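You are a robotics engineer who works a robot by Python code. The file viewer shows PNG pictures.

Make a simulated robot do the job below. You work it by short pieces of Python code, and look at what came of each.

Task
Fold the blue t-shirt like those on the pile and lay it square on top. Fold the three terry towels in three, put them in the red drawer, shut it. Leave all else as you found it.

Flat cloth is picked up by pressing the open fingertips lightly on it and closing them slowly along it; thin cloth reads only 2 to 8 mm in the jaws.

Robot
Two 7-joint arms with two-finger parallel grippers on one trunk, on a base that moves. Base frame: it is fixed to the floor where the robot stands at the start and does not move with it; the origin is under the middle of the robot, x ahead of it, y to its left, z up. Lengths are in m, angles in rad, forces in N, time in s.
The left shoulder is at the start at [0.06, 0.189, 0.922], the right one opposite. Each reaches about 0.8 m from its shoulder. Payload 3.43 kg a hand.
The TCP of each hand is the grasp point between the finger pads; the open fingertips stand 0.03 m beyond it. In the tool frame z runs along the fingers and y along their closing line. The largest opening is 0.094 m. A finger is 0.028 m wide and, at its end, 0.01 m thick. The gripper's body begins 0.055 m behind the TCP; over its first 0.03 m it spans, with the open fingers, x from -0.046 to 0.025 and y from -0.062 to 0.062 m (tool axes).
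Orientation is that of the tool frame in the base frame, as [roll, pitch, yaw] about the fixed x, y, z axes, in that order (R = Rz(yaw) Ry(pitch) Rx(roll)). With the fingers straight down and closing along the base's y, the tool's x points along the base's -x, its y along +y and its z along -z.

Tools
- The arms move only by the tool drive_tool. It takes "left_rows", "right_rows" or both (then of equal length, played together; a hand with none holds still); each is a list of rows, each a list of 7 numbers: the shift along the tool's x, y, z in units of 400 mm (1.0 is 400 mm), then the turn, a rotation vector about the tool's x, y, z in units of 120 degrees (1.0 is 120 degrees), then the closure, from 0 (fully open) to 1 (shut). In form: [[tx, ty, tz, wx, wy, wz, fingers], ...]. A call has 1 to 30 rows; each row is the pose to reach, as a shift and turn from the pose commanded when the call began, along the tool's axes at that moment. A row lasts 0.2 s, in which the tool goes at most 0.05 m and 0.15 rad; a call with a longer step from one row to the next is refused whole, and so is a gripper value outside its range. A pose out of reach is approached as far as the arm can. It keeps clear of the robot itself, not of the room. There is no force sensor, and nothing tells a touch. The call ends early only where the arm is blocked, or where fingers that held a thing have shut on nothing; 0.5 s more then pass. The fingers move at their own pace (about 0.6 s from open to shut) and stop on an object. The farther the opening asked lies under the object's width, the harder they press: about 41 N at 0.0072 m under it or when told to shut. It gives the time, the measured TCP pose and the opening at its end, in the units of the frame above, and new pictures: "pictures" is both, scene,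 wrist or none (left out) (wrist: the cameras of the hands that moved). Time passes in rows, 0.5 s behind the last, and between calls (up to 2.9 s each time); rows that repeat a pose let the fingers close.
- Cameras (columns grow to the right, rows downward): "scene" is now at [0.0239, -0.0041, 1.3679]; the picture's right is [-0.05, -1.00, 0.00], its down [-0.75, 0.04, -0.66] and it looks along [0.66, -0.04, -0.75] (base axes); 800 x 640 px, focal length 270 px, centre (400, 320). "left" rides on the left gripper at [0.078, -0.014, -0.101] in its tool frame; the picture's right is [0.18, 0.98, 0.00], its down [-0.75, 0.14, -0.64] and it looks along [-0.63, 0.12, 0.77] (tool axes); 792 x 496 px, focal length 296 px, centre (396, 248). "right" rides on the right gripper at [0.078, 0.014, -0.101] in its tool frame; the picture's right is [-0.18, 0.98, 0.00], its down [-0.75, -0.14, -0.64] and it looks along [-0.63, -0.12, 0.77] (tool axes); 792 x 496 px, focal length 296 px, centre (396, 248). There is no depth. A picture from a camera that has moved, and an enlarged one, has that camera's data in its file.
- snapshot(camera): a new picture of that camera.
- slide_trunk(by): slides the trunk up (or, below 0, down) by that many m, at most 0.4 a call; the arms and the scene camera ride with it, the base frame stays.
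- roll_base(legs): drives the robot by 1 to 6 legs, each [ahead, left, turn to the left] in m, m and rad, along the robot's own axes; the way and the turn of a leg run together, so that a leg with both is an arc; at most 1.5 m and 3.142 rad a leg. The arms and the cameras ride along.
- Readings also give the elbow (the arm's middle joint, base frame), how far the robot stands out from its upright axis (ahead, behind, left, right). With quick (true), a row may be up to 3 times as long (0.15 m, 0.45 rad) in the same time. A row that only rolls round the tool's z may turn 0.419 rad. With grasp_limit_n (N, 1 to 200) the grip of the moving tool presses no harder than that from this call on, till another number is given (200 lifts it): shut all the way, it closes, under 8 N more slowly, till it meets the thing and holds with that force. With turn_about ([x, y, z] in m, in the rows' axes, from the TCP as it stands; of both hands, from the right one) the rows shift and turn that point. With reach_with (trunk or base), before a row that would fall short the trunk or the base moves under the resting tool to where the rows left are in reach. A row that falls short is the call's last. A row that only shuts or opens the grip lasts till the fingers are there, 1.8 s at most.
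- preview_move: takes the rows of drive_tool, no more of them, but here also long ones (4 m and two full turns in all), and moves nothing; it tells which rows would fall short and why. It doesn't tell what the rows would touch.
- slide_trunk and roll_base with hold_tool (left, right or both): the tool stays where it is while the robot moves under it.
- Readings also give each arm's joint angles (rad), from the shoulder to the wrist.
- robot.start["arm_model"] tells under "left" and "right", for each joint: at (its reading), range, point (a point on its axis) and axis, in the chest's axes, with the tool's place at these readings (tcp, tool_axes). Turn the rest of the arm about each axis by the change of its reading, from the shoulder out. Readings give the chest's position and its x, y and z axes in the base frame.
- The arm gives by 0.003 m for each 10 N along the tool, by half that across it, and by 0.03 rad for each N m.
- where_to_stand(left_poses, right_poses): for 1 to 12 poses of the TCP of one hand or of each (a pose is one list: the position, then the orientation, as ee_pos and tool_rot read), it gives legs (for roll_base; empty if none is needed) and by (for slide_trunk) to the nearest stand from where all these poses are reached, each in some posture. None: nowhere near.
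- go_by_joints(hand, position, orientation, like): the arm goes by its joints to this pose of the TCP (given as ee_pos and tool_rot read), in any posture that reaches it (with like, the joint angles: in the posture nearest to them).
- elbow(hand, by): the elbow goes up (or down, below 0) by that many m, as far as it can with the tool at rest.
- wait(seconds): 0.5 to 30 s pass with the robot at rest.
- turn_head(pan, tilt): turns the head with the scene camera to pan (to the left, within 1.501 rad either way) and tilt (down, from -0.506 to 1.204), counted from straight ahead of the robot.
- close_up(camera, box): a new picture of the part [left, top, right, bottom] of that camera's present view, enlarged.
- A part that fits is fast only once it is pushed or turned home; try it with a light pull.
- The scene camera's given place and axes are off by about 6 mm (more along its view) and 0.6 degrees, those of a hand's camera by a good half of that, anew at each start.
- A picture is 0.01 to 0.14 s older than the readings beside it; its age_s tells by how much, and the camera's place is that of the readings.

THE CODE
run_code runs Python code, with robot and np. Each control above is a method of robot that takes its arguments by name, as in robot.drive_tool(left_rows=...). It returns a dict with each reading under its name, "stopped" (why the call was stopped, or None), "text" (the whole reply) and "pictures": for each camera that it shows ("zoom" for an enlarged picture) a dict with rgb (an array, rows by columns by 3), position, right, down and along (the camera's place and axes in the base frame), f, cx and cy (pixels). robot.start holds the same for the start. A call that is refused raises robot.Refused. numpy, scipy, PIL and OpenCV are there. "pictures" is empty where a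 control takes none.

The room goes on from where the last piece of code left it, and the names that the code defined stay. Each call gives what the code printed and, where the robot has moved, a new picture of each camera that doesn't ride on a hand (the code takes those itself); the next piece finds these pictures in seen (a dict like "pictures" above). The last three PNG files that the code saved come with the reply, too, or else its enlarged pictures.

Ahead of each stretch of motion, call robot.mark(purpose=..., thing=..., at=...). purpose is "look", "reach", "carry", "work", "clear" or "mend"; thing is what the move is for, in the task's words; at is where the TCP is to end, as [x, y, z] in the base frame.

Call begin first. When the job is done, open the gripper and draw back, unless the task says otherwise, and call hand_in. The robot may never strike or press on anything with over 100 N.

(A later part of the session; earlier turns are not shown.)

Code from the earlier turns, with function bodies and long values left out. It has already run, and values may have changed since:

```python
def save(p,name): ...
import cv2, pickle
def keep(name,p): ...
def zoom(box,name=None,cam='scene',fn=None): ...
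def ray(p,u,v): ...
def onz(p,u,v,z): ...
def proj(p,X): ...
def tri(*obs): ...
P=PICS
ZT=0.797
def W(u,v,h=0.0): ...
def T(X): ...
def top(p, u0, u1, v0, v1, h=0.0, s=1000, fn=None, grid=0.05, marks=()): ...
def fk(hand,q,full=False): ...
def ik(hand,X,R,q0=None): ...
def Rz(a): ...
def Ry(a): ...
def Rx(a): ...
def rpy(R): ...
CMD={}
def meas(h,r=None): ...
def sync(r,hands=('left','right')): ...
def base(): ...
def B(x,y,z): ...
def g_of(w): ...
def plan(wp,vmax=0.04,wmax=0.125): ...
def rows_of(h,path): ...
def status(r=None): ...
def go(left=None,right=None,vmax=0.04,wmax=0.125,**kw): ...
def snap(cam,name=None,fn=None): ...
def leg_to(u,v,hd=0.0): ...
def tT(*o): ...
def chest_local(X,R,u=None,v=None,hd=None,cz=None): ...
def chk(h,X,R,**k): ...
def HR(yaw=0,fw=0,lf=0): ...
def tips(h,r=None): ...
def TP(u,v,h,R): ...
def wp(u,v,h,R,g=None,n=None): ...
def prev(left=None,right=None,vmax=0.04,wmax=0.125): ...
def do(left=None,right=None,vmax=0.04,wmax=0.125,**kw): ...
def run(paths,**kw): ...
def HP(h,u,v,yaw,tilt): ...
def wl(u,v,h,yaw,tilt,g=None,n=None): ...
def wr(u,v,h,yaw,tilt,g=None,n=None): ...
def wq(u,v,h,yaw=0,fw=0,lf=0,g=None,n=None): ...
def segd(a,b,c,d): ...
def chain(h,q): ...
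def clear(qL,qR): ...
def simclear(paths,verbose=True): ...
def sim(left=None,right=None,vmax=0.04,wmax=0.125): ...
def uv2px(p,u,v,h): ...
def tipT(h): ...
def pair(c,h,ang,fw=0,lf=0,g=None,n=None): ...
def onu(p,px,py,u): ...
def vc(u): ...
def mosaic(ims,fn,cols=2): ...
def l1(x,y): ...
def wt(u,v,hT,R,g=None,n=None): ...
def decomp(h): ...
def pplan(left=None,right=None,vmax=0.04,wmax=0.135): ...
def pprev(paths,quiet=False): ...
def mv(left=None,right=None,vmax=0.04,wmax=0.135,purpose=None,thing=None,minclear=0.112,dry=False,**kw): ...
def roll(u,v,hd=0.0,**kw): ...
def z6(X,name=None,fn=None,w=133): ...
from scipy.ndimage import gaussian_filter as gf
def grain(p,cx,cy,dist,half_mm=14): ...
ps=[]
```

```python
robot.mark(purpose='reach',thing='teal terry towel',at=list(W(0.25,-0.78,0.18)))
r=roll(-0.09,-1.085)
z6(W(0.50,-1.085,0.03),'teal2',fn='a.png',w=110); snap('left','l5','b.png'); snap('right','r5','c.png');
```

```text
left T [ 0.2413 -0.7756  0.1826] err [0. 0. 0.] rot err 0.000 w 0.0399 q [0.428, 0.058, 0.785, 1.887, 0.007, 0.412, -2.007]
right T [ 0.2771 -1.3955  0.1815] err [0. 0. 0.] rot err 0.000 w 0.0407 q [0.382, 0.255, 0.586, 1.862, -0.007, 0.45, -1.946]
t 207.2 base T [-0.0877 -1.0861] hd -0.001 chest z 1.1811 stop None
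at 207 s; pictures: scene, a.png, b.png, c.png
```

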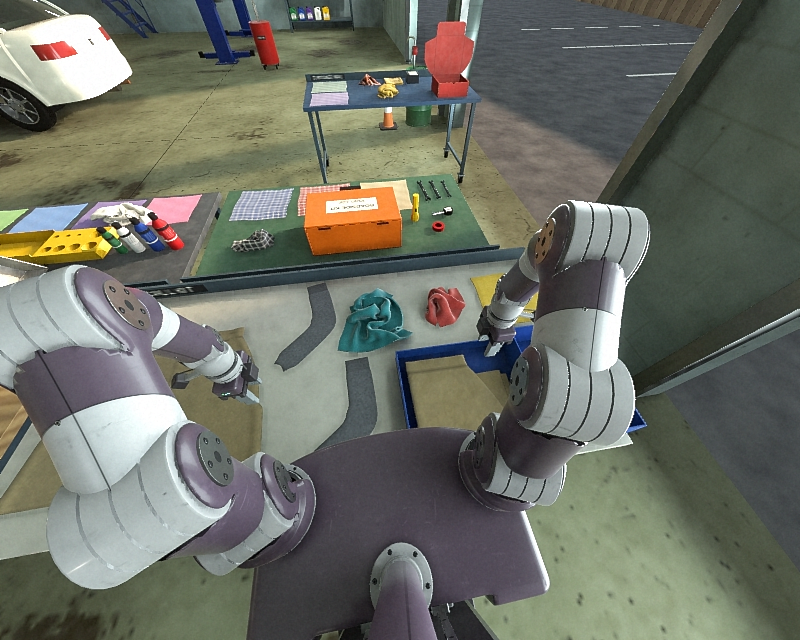

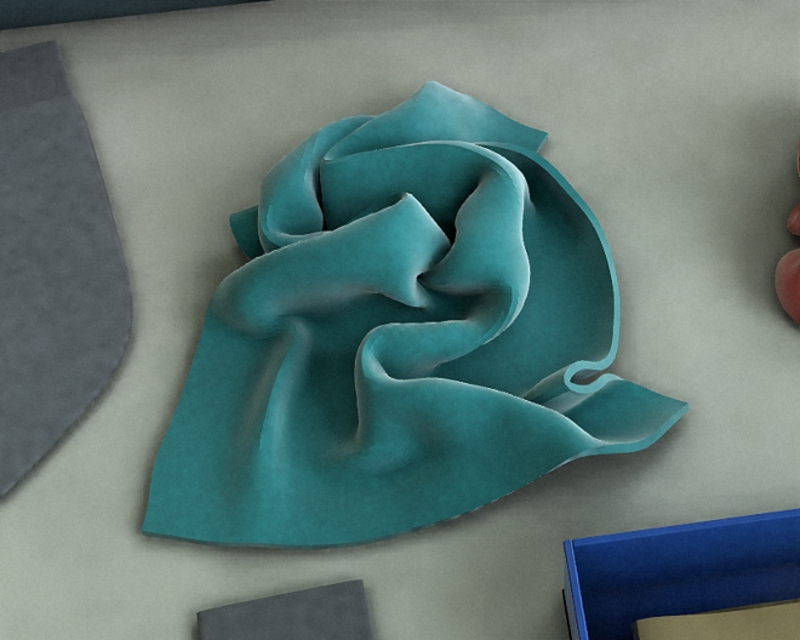

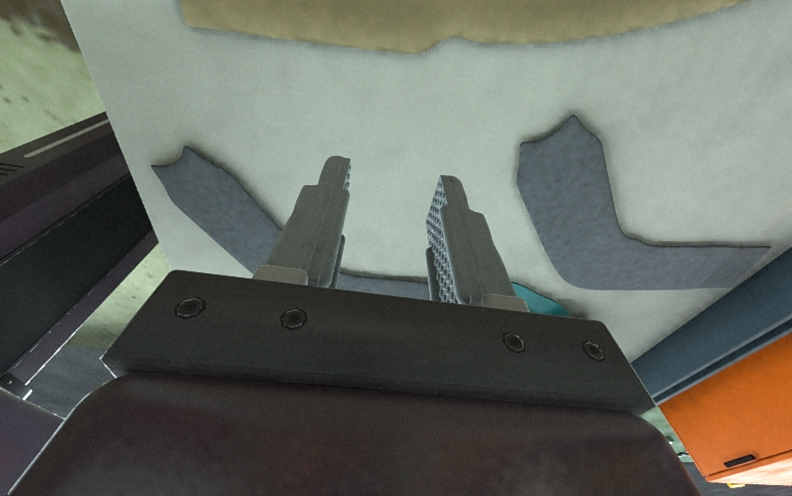

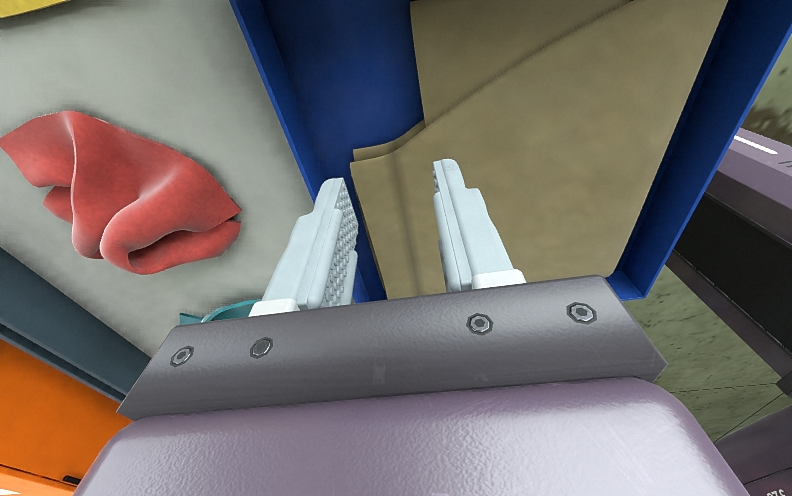

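```python
for nm,a,b in [('K1',(97,592),(142,531)),('K2',(758,438),(688,402)),('edge dip',(700,480),(640,443)),('ridge end',(637,479),(596,440)),('long edge',(662,405),(607,374)),('S curl',(603,405),(565,378)),('K3',(606,143),(548,133)),('K4',(214,235),(230,216)),('peak',(422,195),(407,193)),('tray',(592,575),(565,541))]:
    print(nm,tT((P['teal'],*a),(P['teal2'],*b)))
s=snap('scene')
print('sock toe',tT((P['l5'],574,115),(s,274.5,364.5)),'sock cuff',tT((P['l5'],771,247),(P['teal2'],-60,48)))
print('sock2',tT((P['oc2'],116,522),(P['teal2'],198,612)),tT((P['oc2'],214,505),(P['teal2'],361,580)))
top(P['teal2'],0.33,0.72,-1.3,-0.88,h=0.008,s=2000,fn='a.png',grid=0.025);
```

```text
K1 (array([ 0.4173, -0.9503,  0.0003]), [0.0013, 0.0013])
K2 (array([ 0.4408, -1.2184,  0.0143]), [0.0014, 0.0014])
edge dip (array([ 0.4194, -1.1916,  0.018 ]), [0.0006, 0.0006])
ridge end (array([ 0.4166, -1.1683,  0.0287]), [0.0024, 0.0024])
long edge (array([ 0.4592, -1.1814,  0.0205]), [0.001, 0.001])
S curl (array([ 0.4464, -1.1584,  0.0405]), [0.0017, 0.0017])
K3 (array([ 0.6268, -1.1747,  0.0091]), [0.0017, 0.0017])
K4 (array([ 0.586 , -1.0027,  0.0209]), [0.0013, 0.0013])
peak (array([ 0.5574, -1.0953,  0.0577]), [0.0011, 0.0011])
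tray (array([ 0.3516, -1.1455,  0.0549]), [0.0009, 0.0009])
sock toe (array([ 0.3905, -0.7461,  0.0117]), [0.0023, 0.0023]) sock cuff (array([ 0.7466, -0.8471, -0.003 ]), [0.0062, 0.0062])
sock2 (array([ 0.365 , -0.9765,  0.01  ]), [0.0013, 0.0013]) (array([ 0.3734, -1.0513,  0.0036]), [0.0014, 0.0014])
at 207 s; pictures: a.png
```

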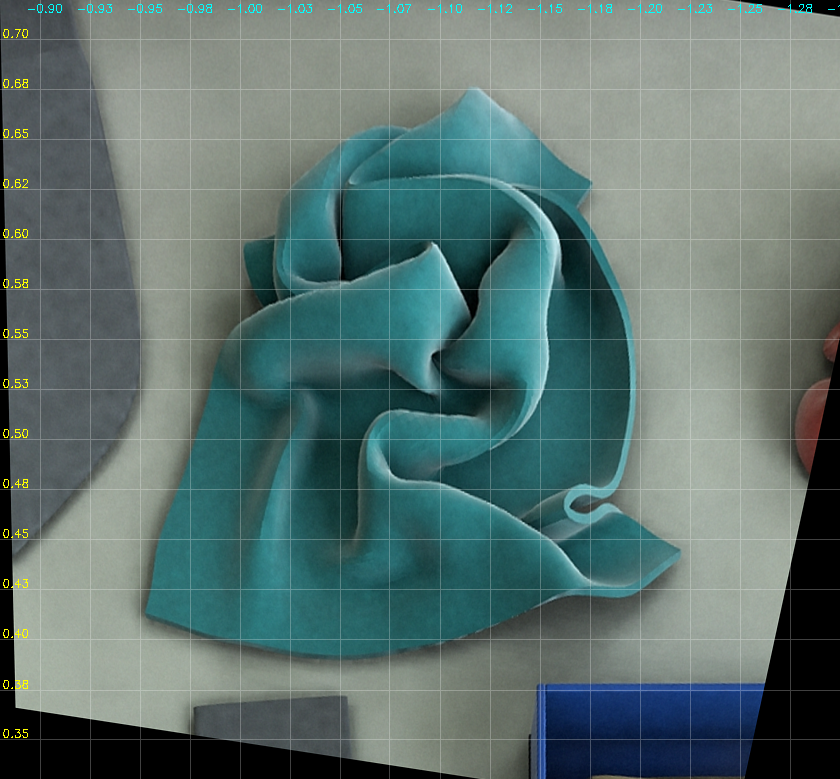

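```python
L=[(0.40,-0.93,0.11,-100,0,0.045),(0.439,-0.980,0.04,-104,0,None,4)]
R=[(0.42,-1.25,0.125,97,0,0.06),(0.440,-1.205,0.06,100,0,None,4)]
mv(L,R,purpose='reach',thing='teal terry towel, two corners')
snap('left','l5','a.png'); snap('right','r5','b.png');
```

```text
rows 10 clearance 0.225
left T [ 0.4389 -0.9801  0.0747] err [-0.1 -0.1  0.2] rot err 0.005 w 0.046 q [-0.182, 0.857, 0.548, 1.108, -0.007, 0.621, -1.627]
right T [ 0.4401 -1.2051  0.0954] err [ 0.1 -0.1  0.9] rot err 0.003 w 0.0597 q [-0.147, 0.857, 0.421, 1.237, -0.002, 0.621, -1.597]
t 210.3 base T [-0.0876 -1.0861] hd -0.001 chest z 1.1809 stop None
at 210 s; pictures: scene, a.png, b.png
```

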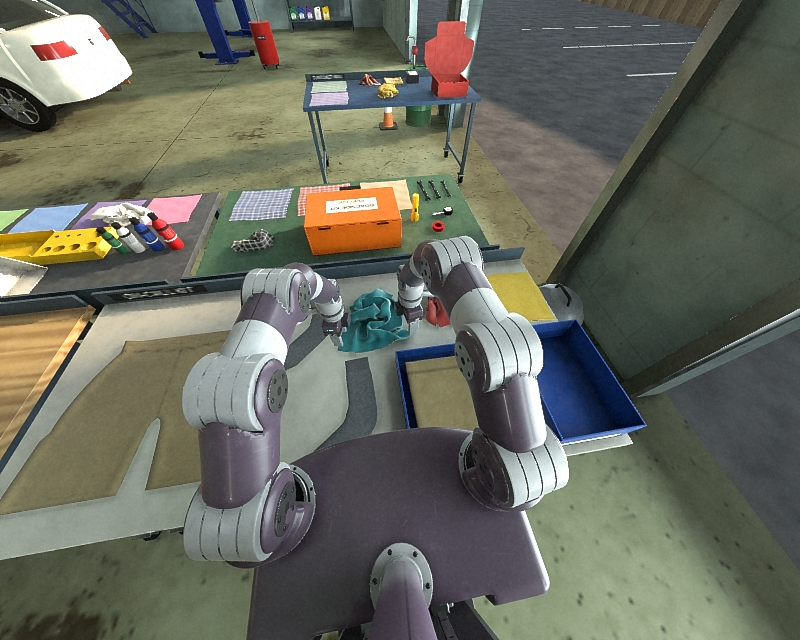

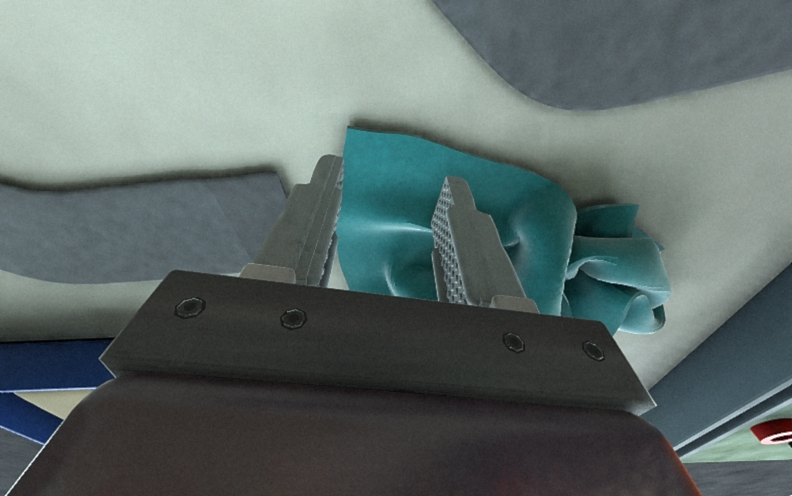

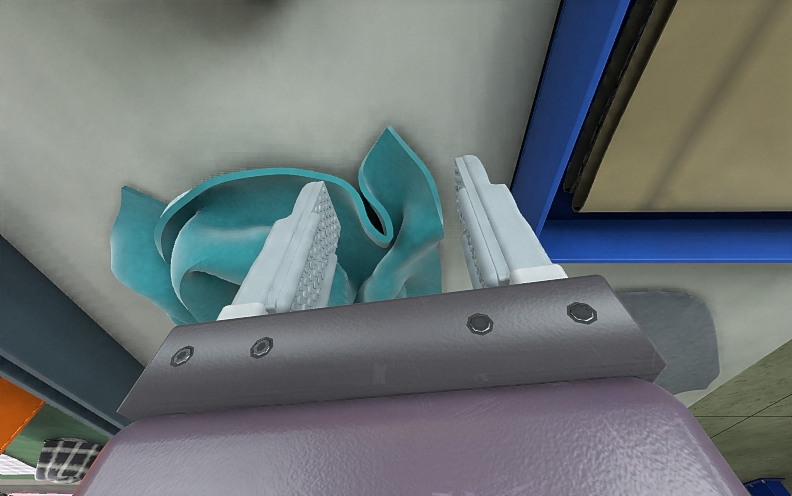

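```python
print('K1',tT((P['l5'],347,127),(P['teal2'],142,531)),T(onz(P['l5'],347,127,ZT+0.008)))
print('edges',[T(onz(P['l5'],*pt,ZT+0.008)) for pt in [(341,200),(430,140)]])
print('K2',tT((P['r5'],390,127),(P['teal2'],688,402)))
print('dip',tT((P['r5'],432,175),(P['teal2'],640,443)),'ridge',tT((P['r5'],442,237),(P['teal2'],596,440)),'long',tT((P['r5'],359,178),(P['teal2'],607,374)),'curl',tT((P['r5'],388,246),(P['teal2'],565,378)))
```

```text
K1 (array([ 0.4135, -0.953 ,  0.008 ]), [0.0003, 0.0003]) [ 0.4136 -0.9532  0.008 ]
edges [array([ 0.4022, -0.9987,  0.008 ]), array([ 0.4594, -0.9631,  0.008 ])]
K2 (array([ 0.4457, -1.2225,  0.0054]), [0.0021, 0.0021])
dip (array([ 0.4189, -1.1942,  0.0158]), [0.0027, 0.0027]) ridge (array([ 0.4104, -1.168 ,  0.0436]), [0.0016, 0.0016]) long (array([ 0.4696, -1.1858,  0.0017]), [0.0027, 0.0027]) curl (array([ 0.4463, -1.1595,  0.0431]), [0.0006, 0.0006])
at 210 s; pictures: none, as the robot has not moved
```

```python
L=[(0.440,-0.981,0.015,None,None,None,2),(None,None,-0.001,None,None,None,2),(None,None,None,None,None,None,1),(0.457,-0.985,None,None,None,0,7),(None,None,None,None,None,0,1)]
R=[(0.443,-1.204,0.025,None,None,None,2),(None,None,0.0,None,None,None,2),(None,None,None,None,None,None,1),(0.443,-1.203,None,None,None,0,7),(None,None,None,None,None,0,1)]
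mv(L,R,purpose='work',thing='teal terry towel, pinch two corners')
snap('left','l5','a.png'); snap('right','r5','b.png');z6(W(0.50,-1.085,0.03),'z',fn='c.png',w=130);
```

```text
rows 13 clearance 0.218
left T [ 0.456  -0.9855  0.0339] err [-1.1 -0.3  0.4] rot err 0.004 w 0.0 q [-0.185, 1.042, 0.492, 0.963, -0.005, 0.642, -1.621]
right T [ 0.442  -1.203   0.0357] err [-1.   0.3  1.2] rot err 0.003 w 0.0 q [-0.152, 1.019, 0.428, 1.133, -0.003, 0.559, -1.59]
t 213.7 base T [-0.0876 -1.0861] hd -0.001 chest z 1.1809 stop None
at 214 s; pictures: scene, a.png, b.png, c.png
```

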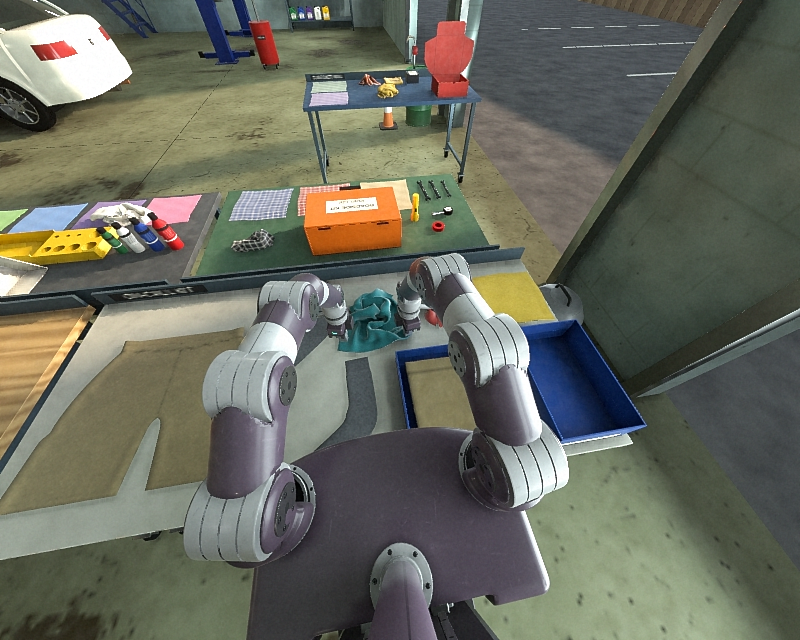

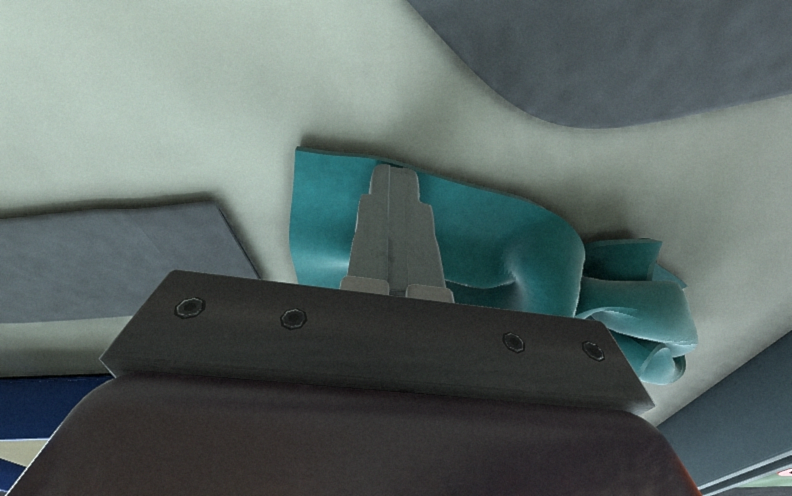

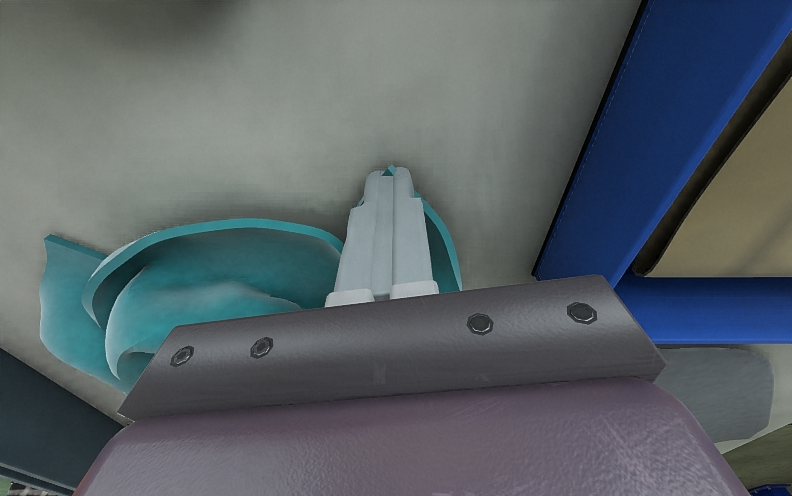

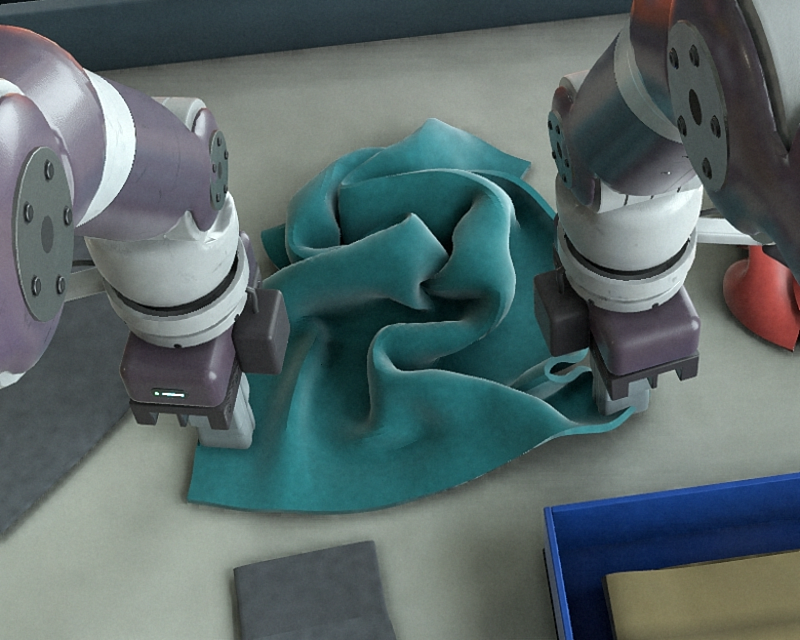

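```python
zoom([330,140,462,223],cam='right',fn='a.png'); zoom([290,135,422,218],cam='left',fn='b.png'); zoom([120,200,252,283],cam='right',fn='c.png');
```

```text
at 214 s; pictures: a.png, b.png, c.png
```

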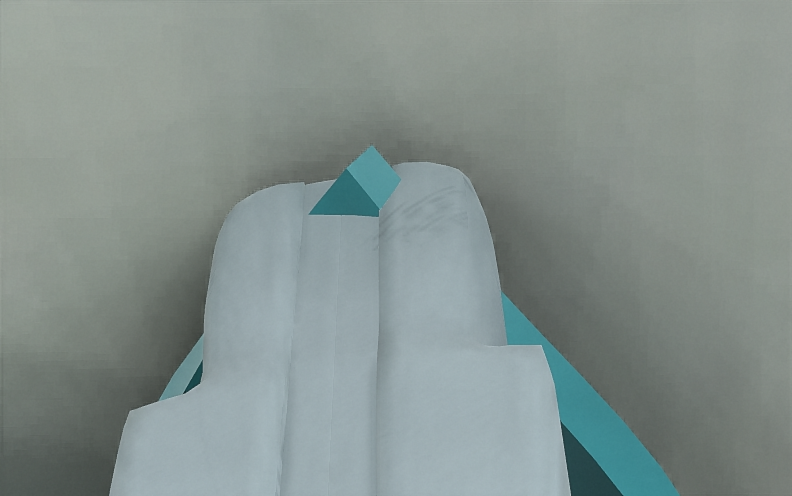

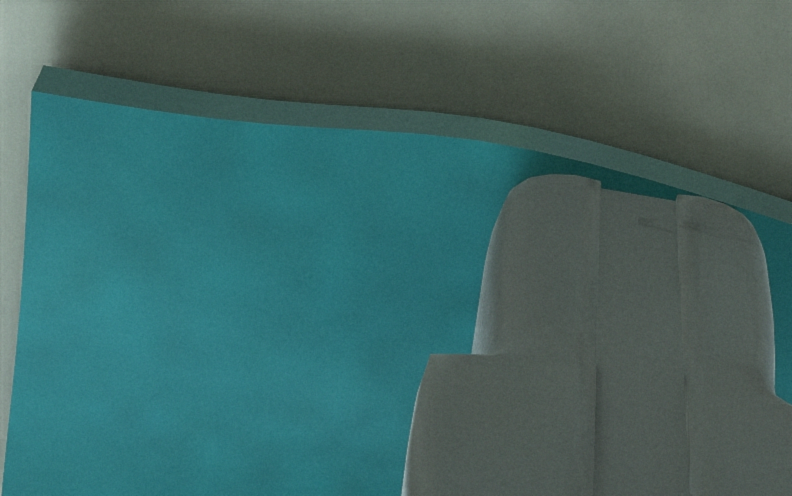

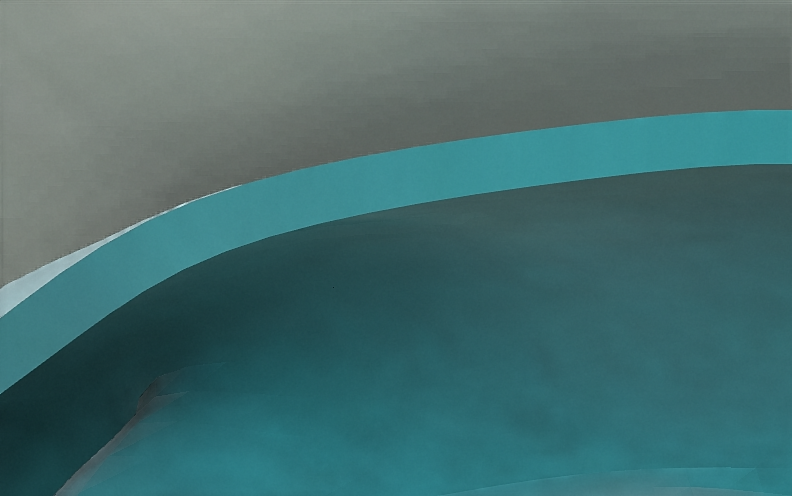

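```python
L=[(None,None,0.004,None,None,0.05,2),(0.47,-1.0,0.08,-100,0,0.05),(0.53,-1.08,0.075,-90,8,0.05)]
R=[(None,None,0.004,None,None,0.05,2),(0.44,-1.23,0.10,95,0,0.05),(0.42,-1.36,0.13,90,0,0.05)]
mv(L,R,purpose='mend',thing='teal terry towel, try the middle of the heap')
z6(W(0.50,-1.085,0.03),'z',fn='c.png',w=130)
for h in (0.06,0.05,0.04,0.03,0.02):
    r=run(pplan(left=[(None,None,h,None,None,None,1)]))
    e=(meas('left')[0]-CMD['left'][0])[2]
    if e>0.002: break
snap('left','l5','a.png');z6(W(0.50,-1.085,0.03),'z',fn='b.png',w=130);
```

```text
rows 9 clearance 0.218
left T [ 0.5245 -1.0793  0.1096] err [-1.6 -0.2  0.4] rot err 0.003 w 0.0494 q [-0.321, 1.138, 0.29, 0.747, -0.002, 0.824, -1.25]
right T [ 0.4189 -1.361   0.1663] err [-1.3 -0.7  1.8] rot err 0.003 w 0.0498 q [0.194, 0.642, 0.424, 1.377, 0.002, 0.696, -1.766]
t 216.1 base T [-0.0876 -1.0861] hd 0.001 chest z 1.181 stop None
left T [ 0.5258 -1.0796  0.0944] err [-0.4 -0.8  0.2] rot err 0.005 w 0.0494 q [-0.321, 1.182, 0.283, 0.721, -0.002, 0.812, -1.251]
right T [ 0.4193 -1.3613  0.1657] err [-1.  -1.1  1.2] rot err 0.002 w 0.0498 q [0.192, 0.644, 0.424, 1.377, -0.002, 0.696, -1.765]
t 216.7 base T [-0.0876 -1.0861] hd -0.001 chest z 1.181 stop None
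left T [ 0.5252 -1.0792  0.0847] err [-0.9 -0.3  0.5] rot err 0.005 w 0.0494 q [-0.321, 1.204, 0.283, 0.71, -0.002, 0.799, -1.251]
right T [ 0.419  -1.3611  0.1654] err [-1.2 -0.8  0.9] rot err 0.003 w 0.0498 q [0.192, 0.642, 0.424, 1.379, -0.002, 0.695, -1.763]
t 217.3 base T [-0.0876 -1.0861] hd -0.001 chest z 1.181 stop None
left T [ 0.5254 -1.0794  0.0746] err [-0.8 -0.5  0.4] rot err 0.005 w 0.0494 q [-0.321, 1.236, 0.276, 0.691, -0.002, 0.792, -1.251]
right T [ 0.419  -1.3611  0.1654] err [-1.2 -0.8  0.9] rot err 0.003 w 0.0498 q [0.192, 0.642, 0.424, 1.379, -0.002, 0.695, -1.763]
t 218.0 base T [-0.0876 -1.0861] hd -0.001 chest z 1.181 stop None
left T [ 0.5265 -1.0794  0.0646] err [ 0.3 -0.8  0.4] rot err 0.005 w 0.0494 q [-0.321, 1.271, 0.267, 0.668, -0.002, 0.791, -1.251]
right T [ 0.4192 -1.3612  0.1653] err [-1.1 -0.9  0.8] rot err 0.003 w 0.0498 q [0.192, 0.642, 0.424, 1.379, -0.002, 0.695, -1.763]
t 218.5 base T [-0.0876 -1.0861] hd -0.001 chest z 1.181 stop None
left T [ 0.5253 -1.0794  0.0547] err [-0.9 -0.5  0.5] rot err 0.005 w 0.0494 q [-0.321, 1.297, 0.264, 0.656, -0.002, 0.78, -1.251]
right T [ 0.4191 -1.3612  0.1654] err [-1.2 -0.9  0.9] rot err 0.003 w 0.0498 q [0.192, 0.642, 0.424, 1.379, -0.002, 0.695, -1.763]
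t 219.1 base T [-0.0876 -1.0861] hd -0.001 chest z 1.181 stop None
at 219 s; pictures: scene, c.png, a.png, b.png
```

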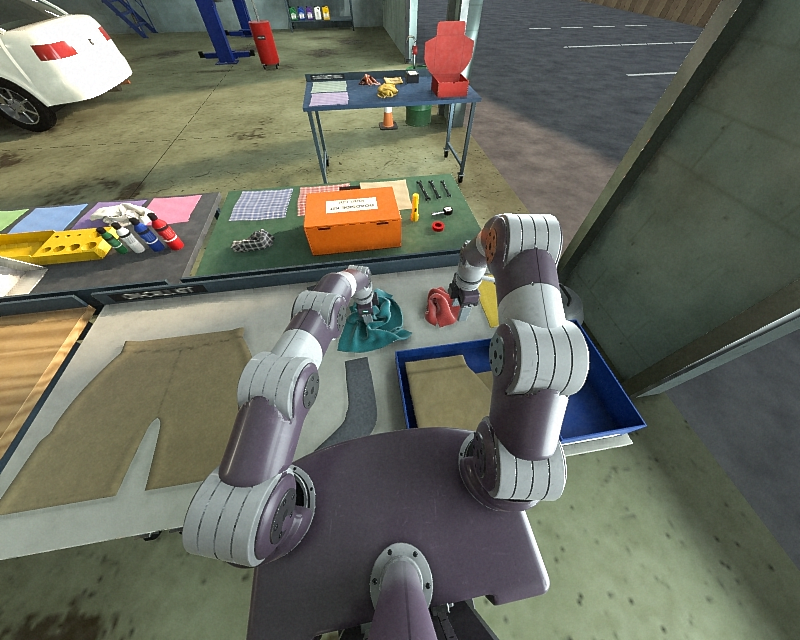

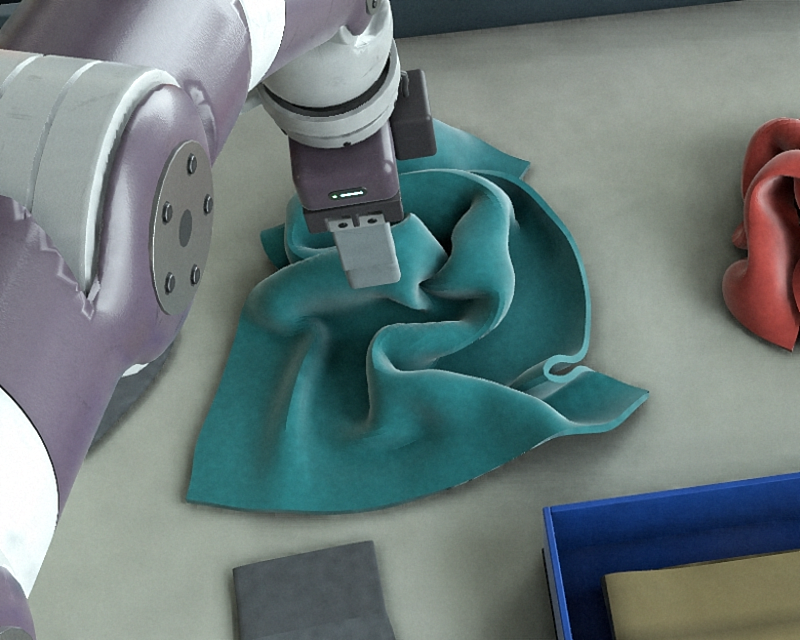

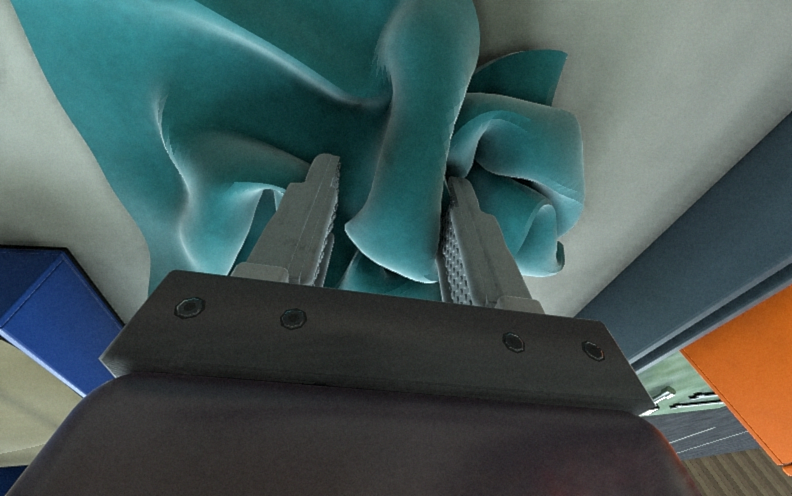

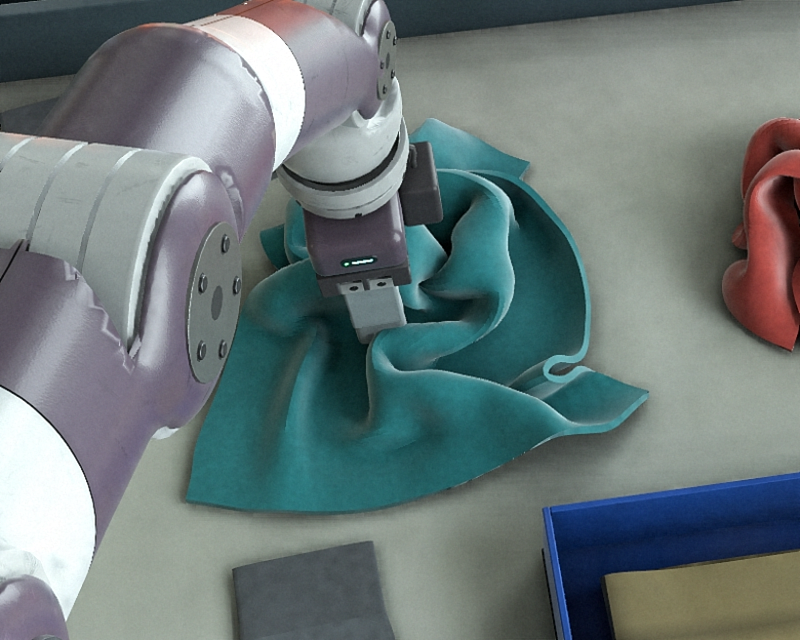

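```python
robot.mark(purpose='mend',thing='teal terry towel, grip its ridge',at=list(CMD['left'][0]))
r=run(pplan(left=[(None,None,None,None,None,0,4),(None,None,None,None,None,0,1)]),grasp_limit_n=12)
snap('left','l5','a.png');z6(W(0.50,-1.085,0.03),'z',fn='b.png',w=130);
```

```text
left T [ 0.526  -1.0796  0.0546] err [-0.2 -0.8  0.4] rot err 0.009 w 0.0 q [-0.323, 1.307, 0.255, 0.646, -0.01, 0.791, -1.243]
right T [ 0.4189 -1.3611  0.1655] err [-1.4 -0.8  1. ] rot err 0.003 w 0.0498 q [0.192, 0.642, 0.424, 1.379, -0.002, 0.695, -1.763]
t 222.9 base T [-0.0876 -1.0861] hd -0.001 chest z 1.181 stop None
at 223 s; pictures: scene, a.png, b.png
```

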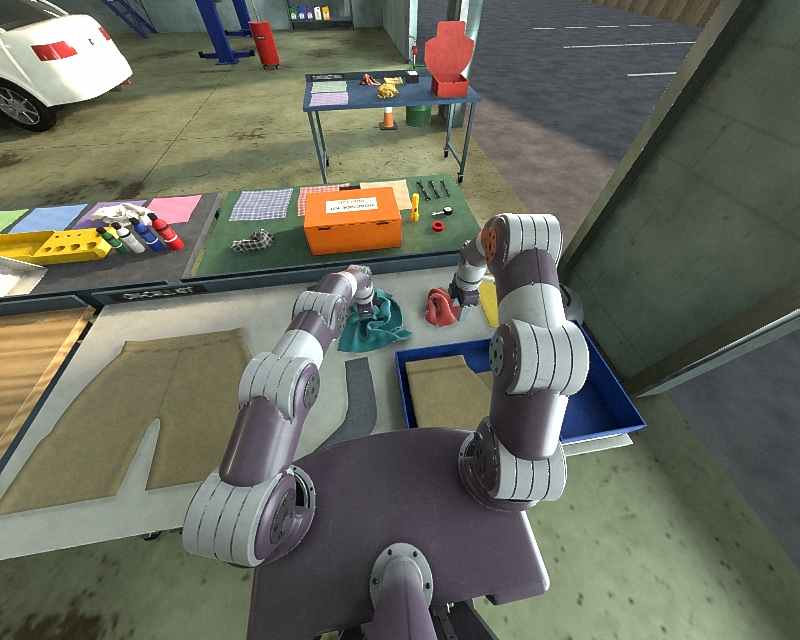

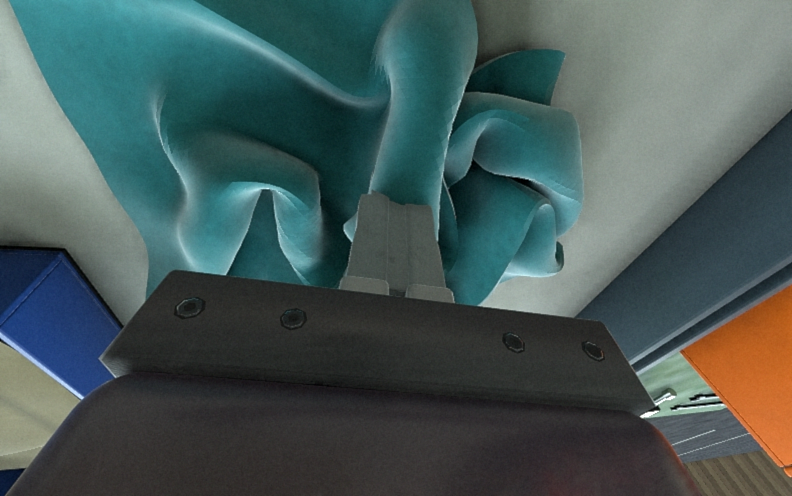

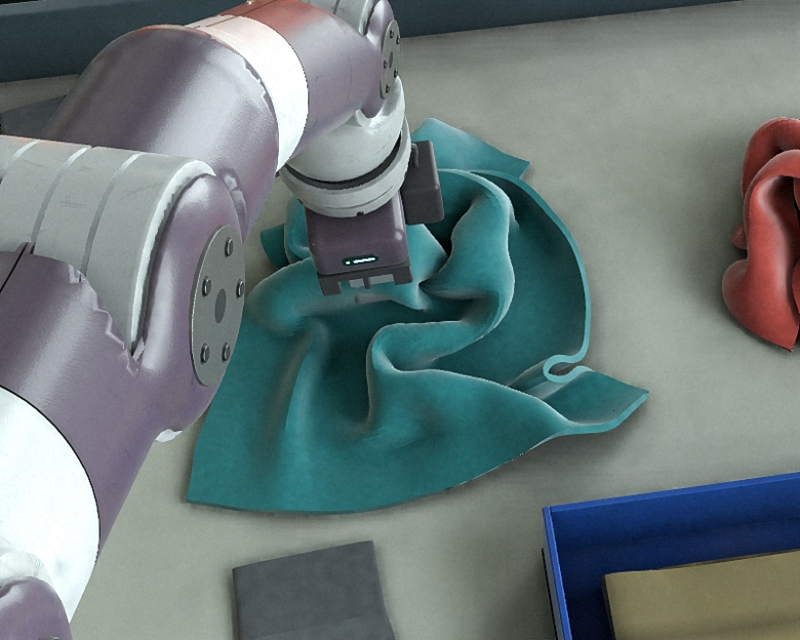

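```python
L=[(0.51,-1.06,0.10,-90,6,0.04,3),(0.36,-0.88,0.15,-90,0,0.045),(0.28,-0.80,0.15,-90,0,0.045)]
R=[(0.44,-1.46,0.13,90,0,0.045,3),(0.457,-1.522,0.10,90,0,0.045),(0.458,-1.525,0.025,90,0,0.045,3)]
mv(L,R,purpose='reach',thing='yellow cloth, possibly the third terry towel',grasp_limit_n=200)
snap('right','r5','a.png'); zoom([300,40,432,123],cam='right',fn='b.png');
```

```text
rows 12 clearance 0.339
left T [ 0.2792 -0.8006  0.1854] err [-0.9 -0.3  0.9] rot err 0.001 w 0.046 q [0.307, 0.134, 0.738, 1.803, 0.002, 0.464, -1.88]
right T [ 0.4568 -1.5254  0.0608] err [-1.2 -0.1  1.3] rot err 0.003 w 0.0441 q [0.48, 1.258, 0.215, 0.794, -0.002, 0.871, -2.053]
t 226.3 base T [-0.0876 -1.0861] hd -0.001 chest z 1.1809 stop None
at 226 s; pictures: scene, a.png, b.png
```

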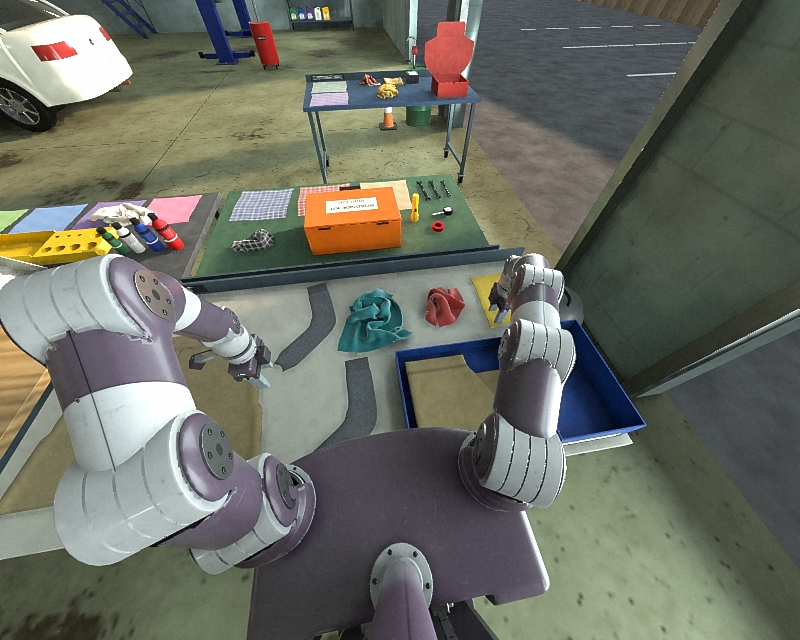

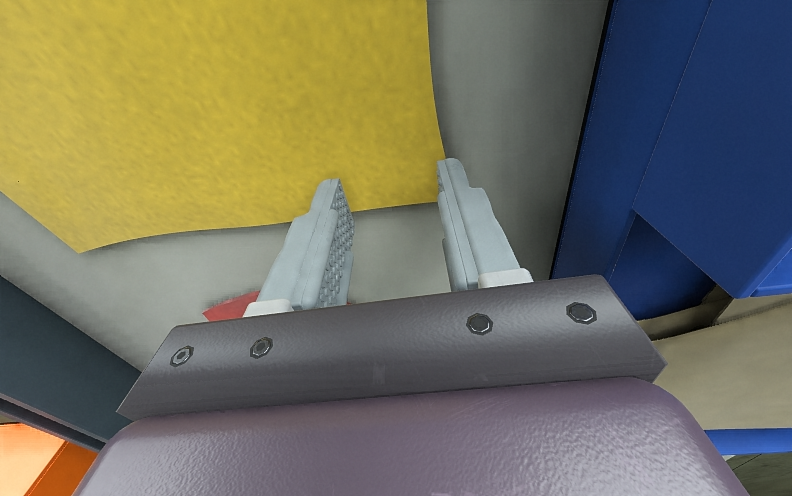

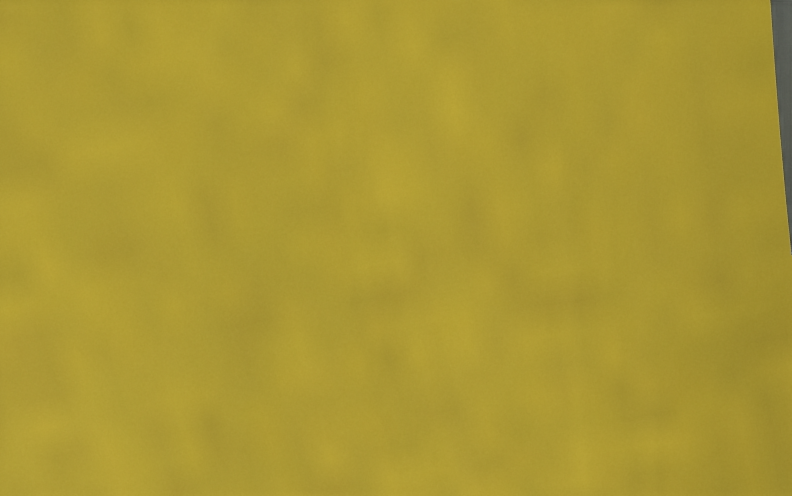

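```python
mv(right=[(0.460,-1.528,0.010,None,None,None,2),(None,None,-0.001,None,None,None,2),(None,None,None,None,None,None,1),(0.469,None,None,None,None,0.025,4)],purpose='work',thing='yellow cloth, pinch its corner')
snap('right','r5','a.png');
```

```text
rows 9 clearance 0.378
left T [ 0.2795 -0.8001  0.1857] err [-0.5  0.1  1.2] rot err 0.001 w 0.046 q [0.309, 0.134, 0.737, 1.801, 0.003, 0.466, -1.881]
right T [ 0.4681 -1.5278  0.0348] err [-0.8  0.4  1.3] rot err 0.002 w 0.0251 q [0.475, 1.426, 0.133, 0.648, -0.002, 0.935, -2.047]
t 228.6 base T [-0.0876 -1.0861] hd -0.001 chest z 1.1809 stop None
at 229 s; pictures: scene, a.png
```

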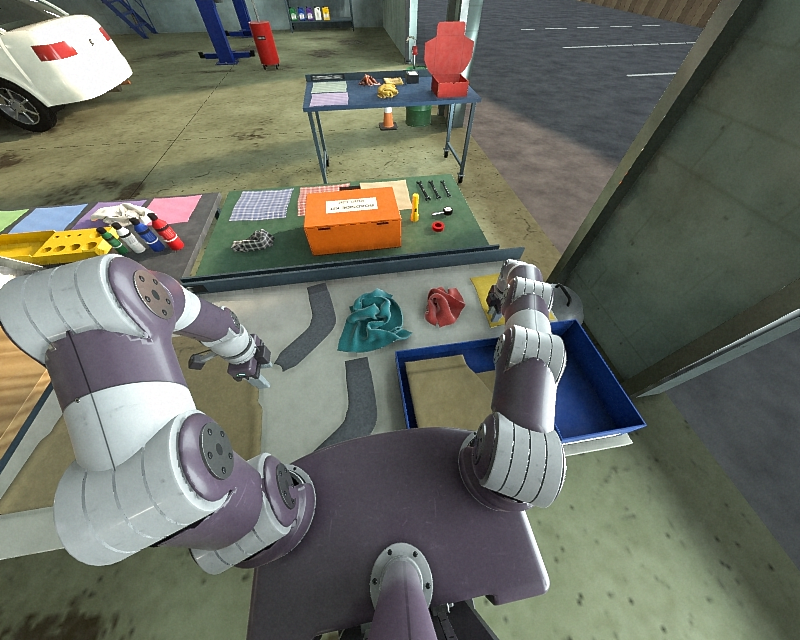

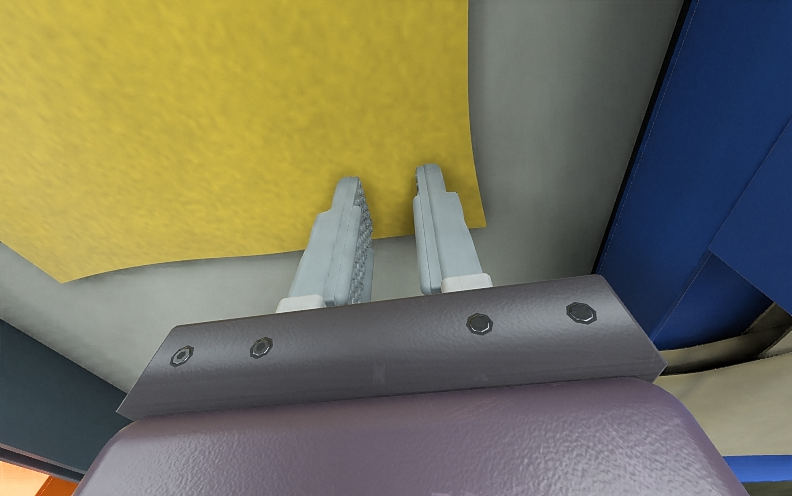

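```python
mv(right=[(None,None,0.05,None,None,0.05,2),(0.48,-1.42,0.09,60,0,0.06),(0.49,-1.345,0.075,20,0,0.06),(0.49,-1.335,0.015,10,0,0.06,4)],purpose='reach',thing='red cloth, possibly the third terry towel')
snap('right','r5','a.png')
robot.mark(purpose='work',thing='red cloth, pinch a fold',at=list(CMD['right'][0]))
r=run(pplan(right=[(None,None,None,None,None,0.015,4)]))
snap('right','r5','b.png');
```

```text
rows 16 clearance 0.378
left T [ 0.2796 -0.7996  0.1855] err [-0.3  0.5  1. ] rot err 0.001 w 0.046 q [0.309, 0.134, 0.737, 1.803, 0.003, 0.466, -1.881]
right T [ 0.4891 -1.3345  0.0508] err [-0.8  0.7  1.3] rot err 0.007 w 0.0608 q [0.117, 1.157, 0.307, 0.922, -0.002, 0.757, -0.286]
t 232.2 base T [-0.0876 -1.0861] hd -0.001 chest z 1.1809 stop None
left T [ 0.2795 -0.7996  0.1855] err [-0.4  0.6  1. ] rot err 0.001 w 0.046 q [0.309, 0.134, 0.737, 1.801, 0.002, 0.466, -1.881]
right T [ 0.4888 -1.3346  0.0509] err [-1.1  0.7  1.4] rot err 0.007 w 0.0148 q [0.117, 1.152, 0.312, 0.927, -0.003, 0.747, -0.295]
t 234.3 base T [-0.0876 -1.0861] hd -0.001 chest z 1.1809 stop None
at 234 s; pictures: scene, a.png, b.png
```

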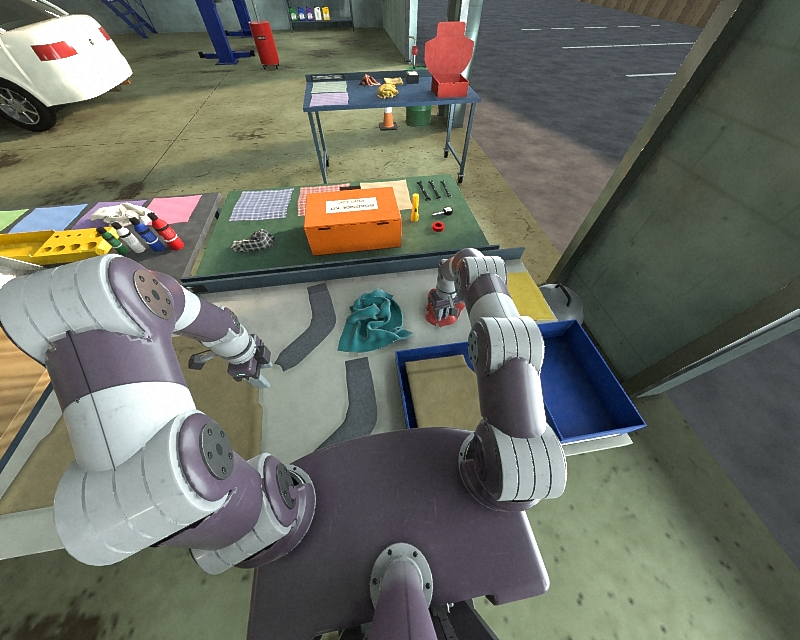

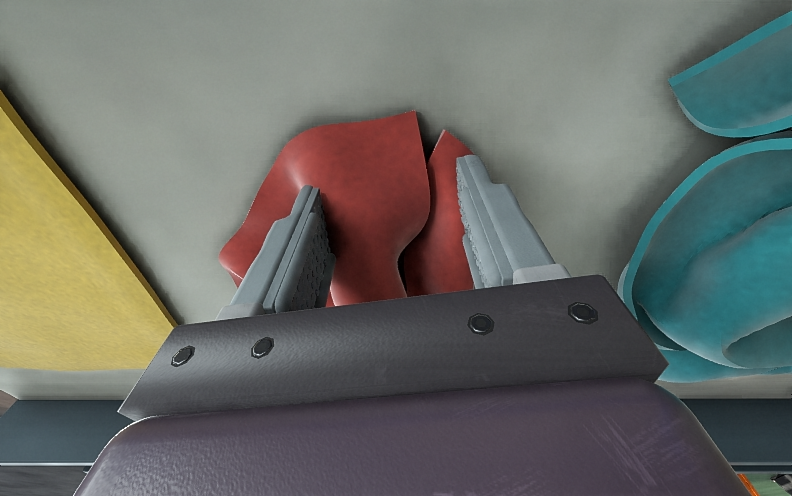

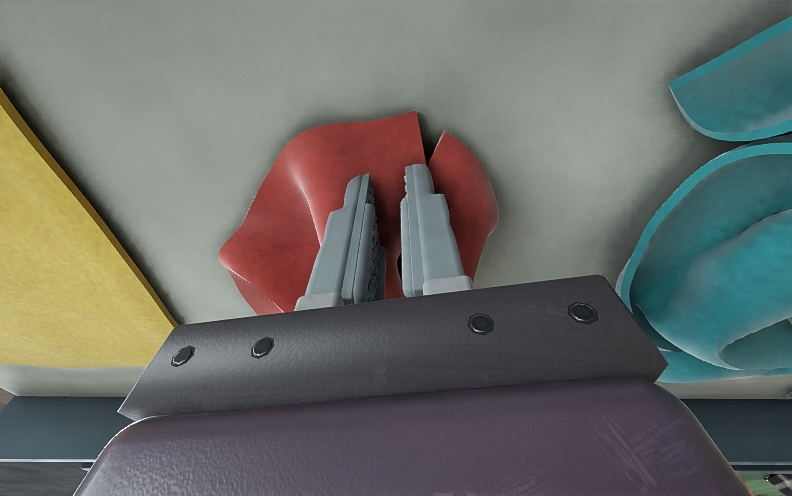

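```python
mv(right=[(0.48,-1.34,0.09,25,0,0.045,3),(0.26,-1.39,0.16,90,0,0.045)],purpose='clear',thing='cloths on the on-call table')
robot.mark(purpose='look',thing='third terry towel',at=list(CMD['right'][0]))
r=robot.turn_head(pan=1.5,tilt=0.5); keep('s10',r['pictures']['scene']); sync(r)
zoom([0,100,300,340],fn='a.png'); zoom([380,200,620,392],fn='b.png');
```

```text
rows 12 clearance 0.378
left T [ 0.2801 -0.7997  0.1853] err [0.2 0.3 0.8] rot err 0.001 w 0.046 q [0.307, 0.14, 0.737, 1.798, 0.002, 0.468, -1.88]
right T [ 0.2596 -1.3902  0.1955] err [-0.4 -0.1  1. ] rot err 0.004 w 0.0448 q [0.391, 0.148, 0.628, 1.918, 0.007, 0.447, -1.97]
t 237.3 base T [-0.0876 -1.0861] hd -0.001 chest z 1.1809 stop None
at 239 s; pictures: scene, a.png, b.png
```

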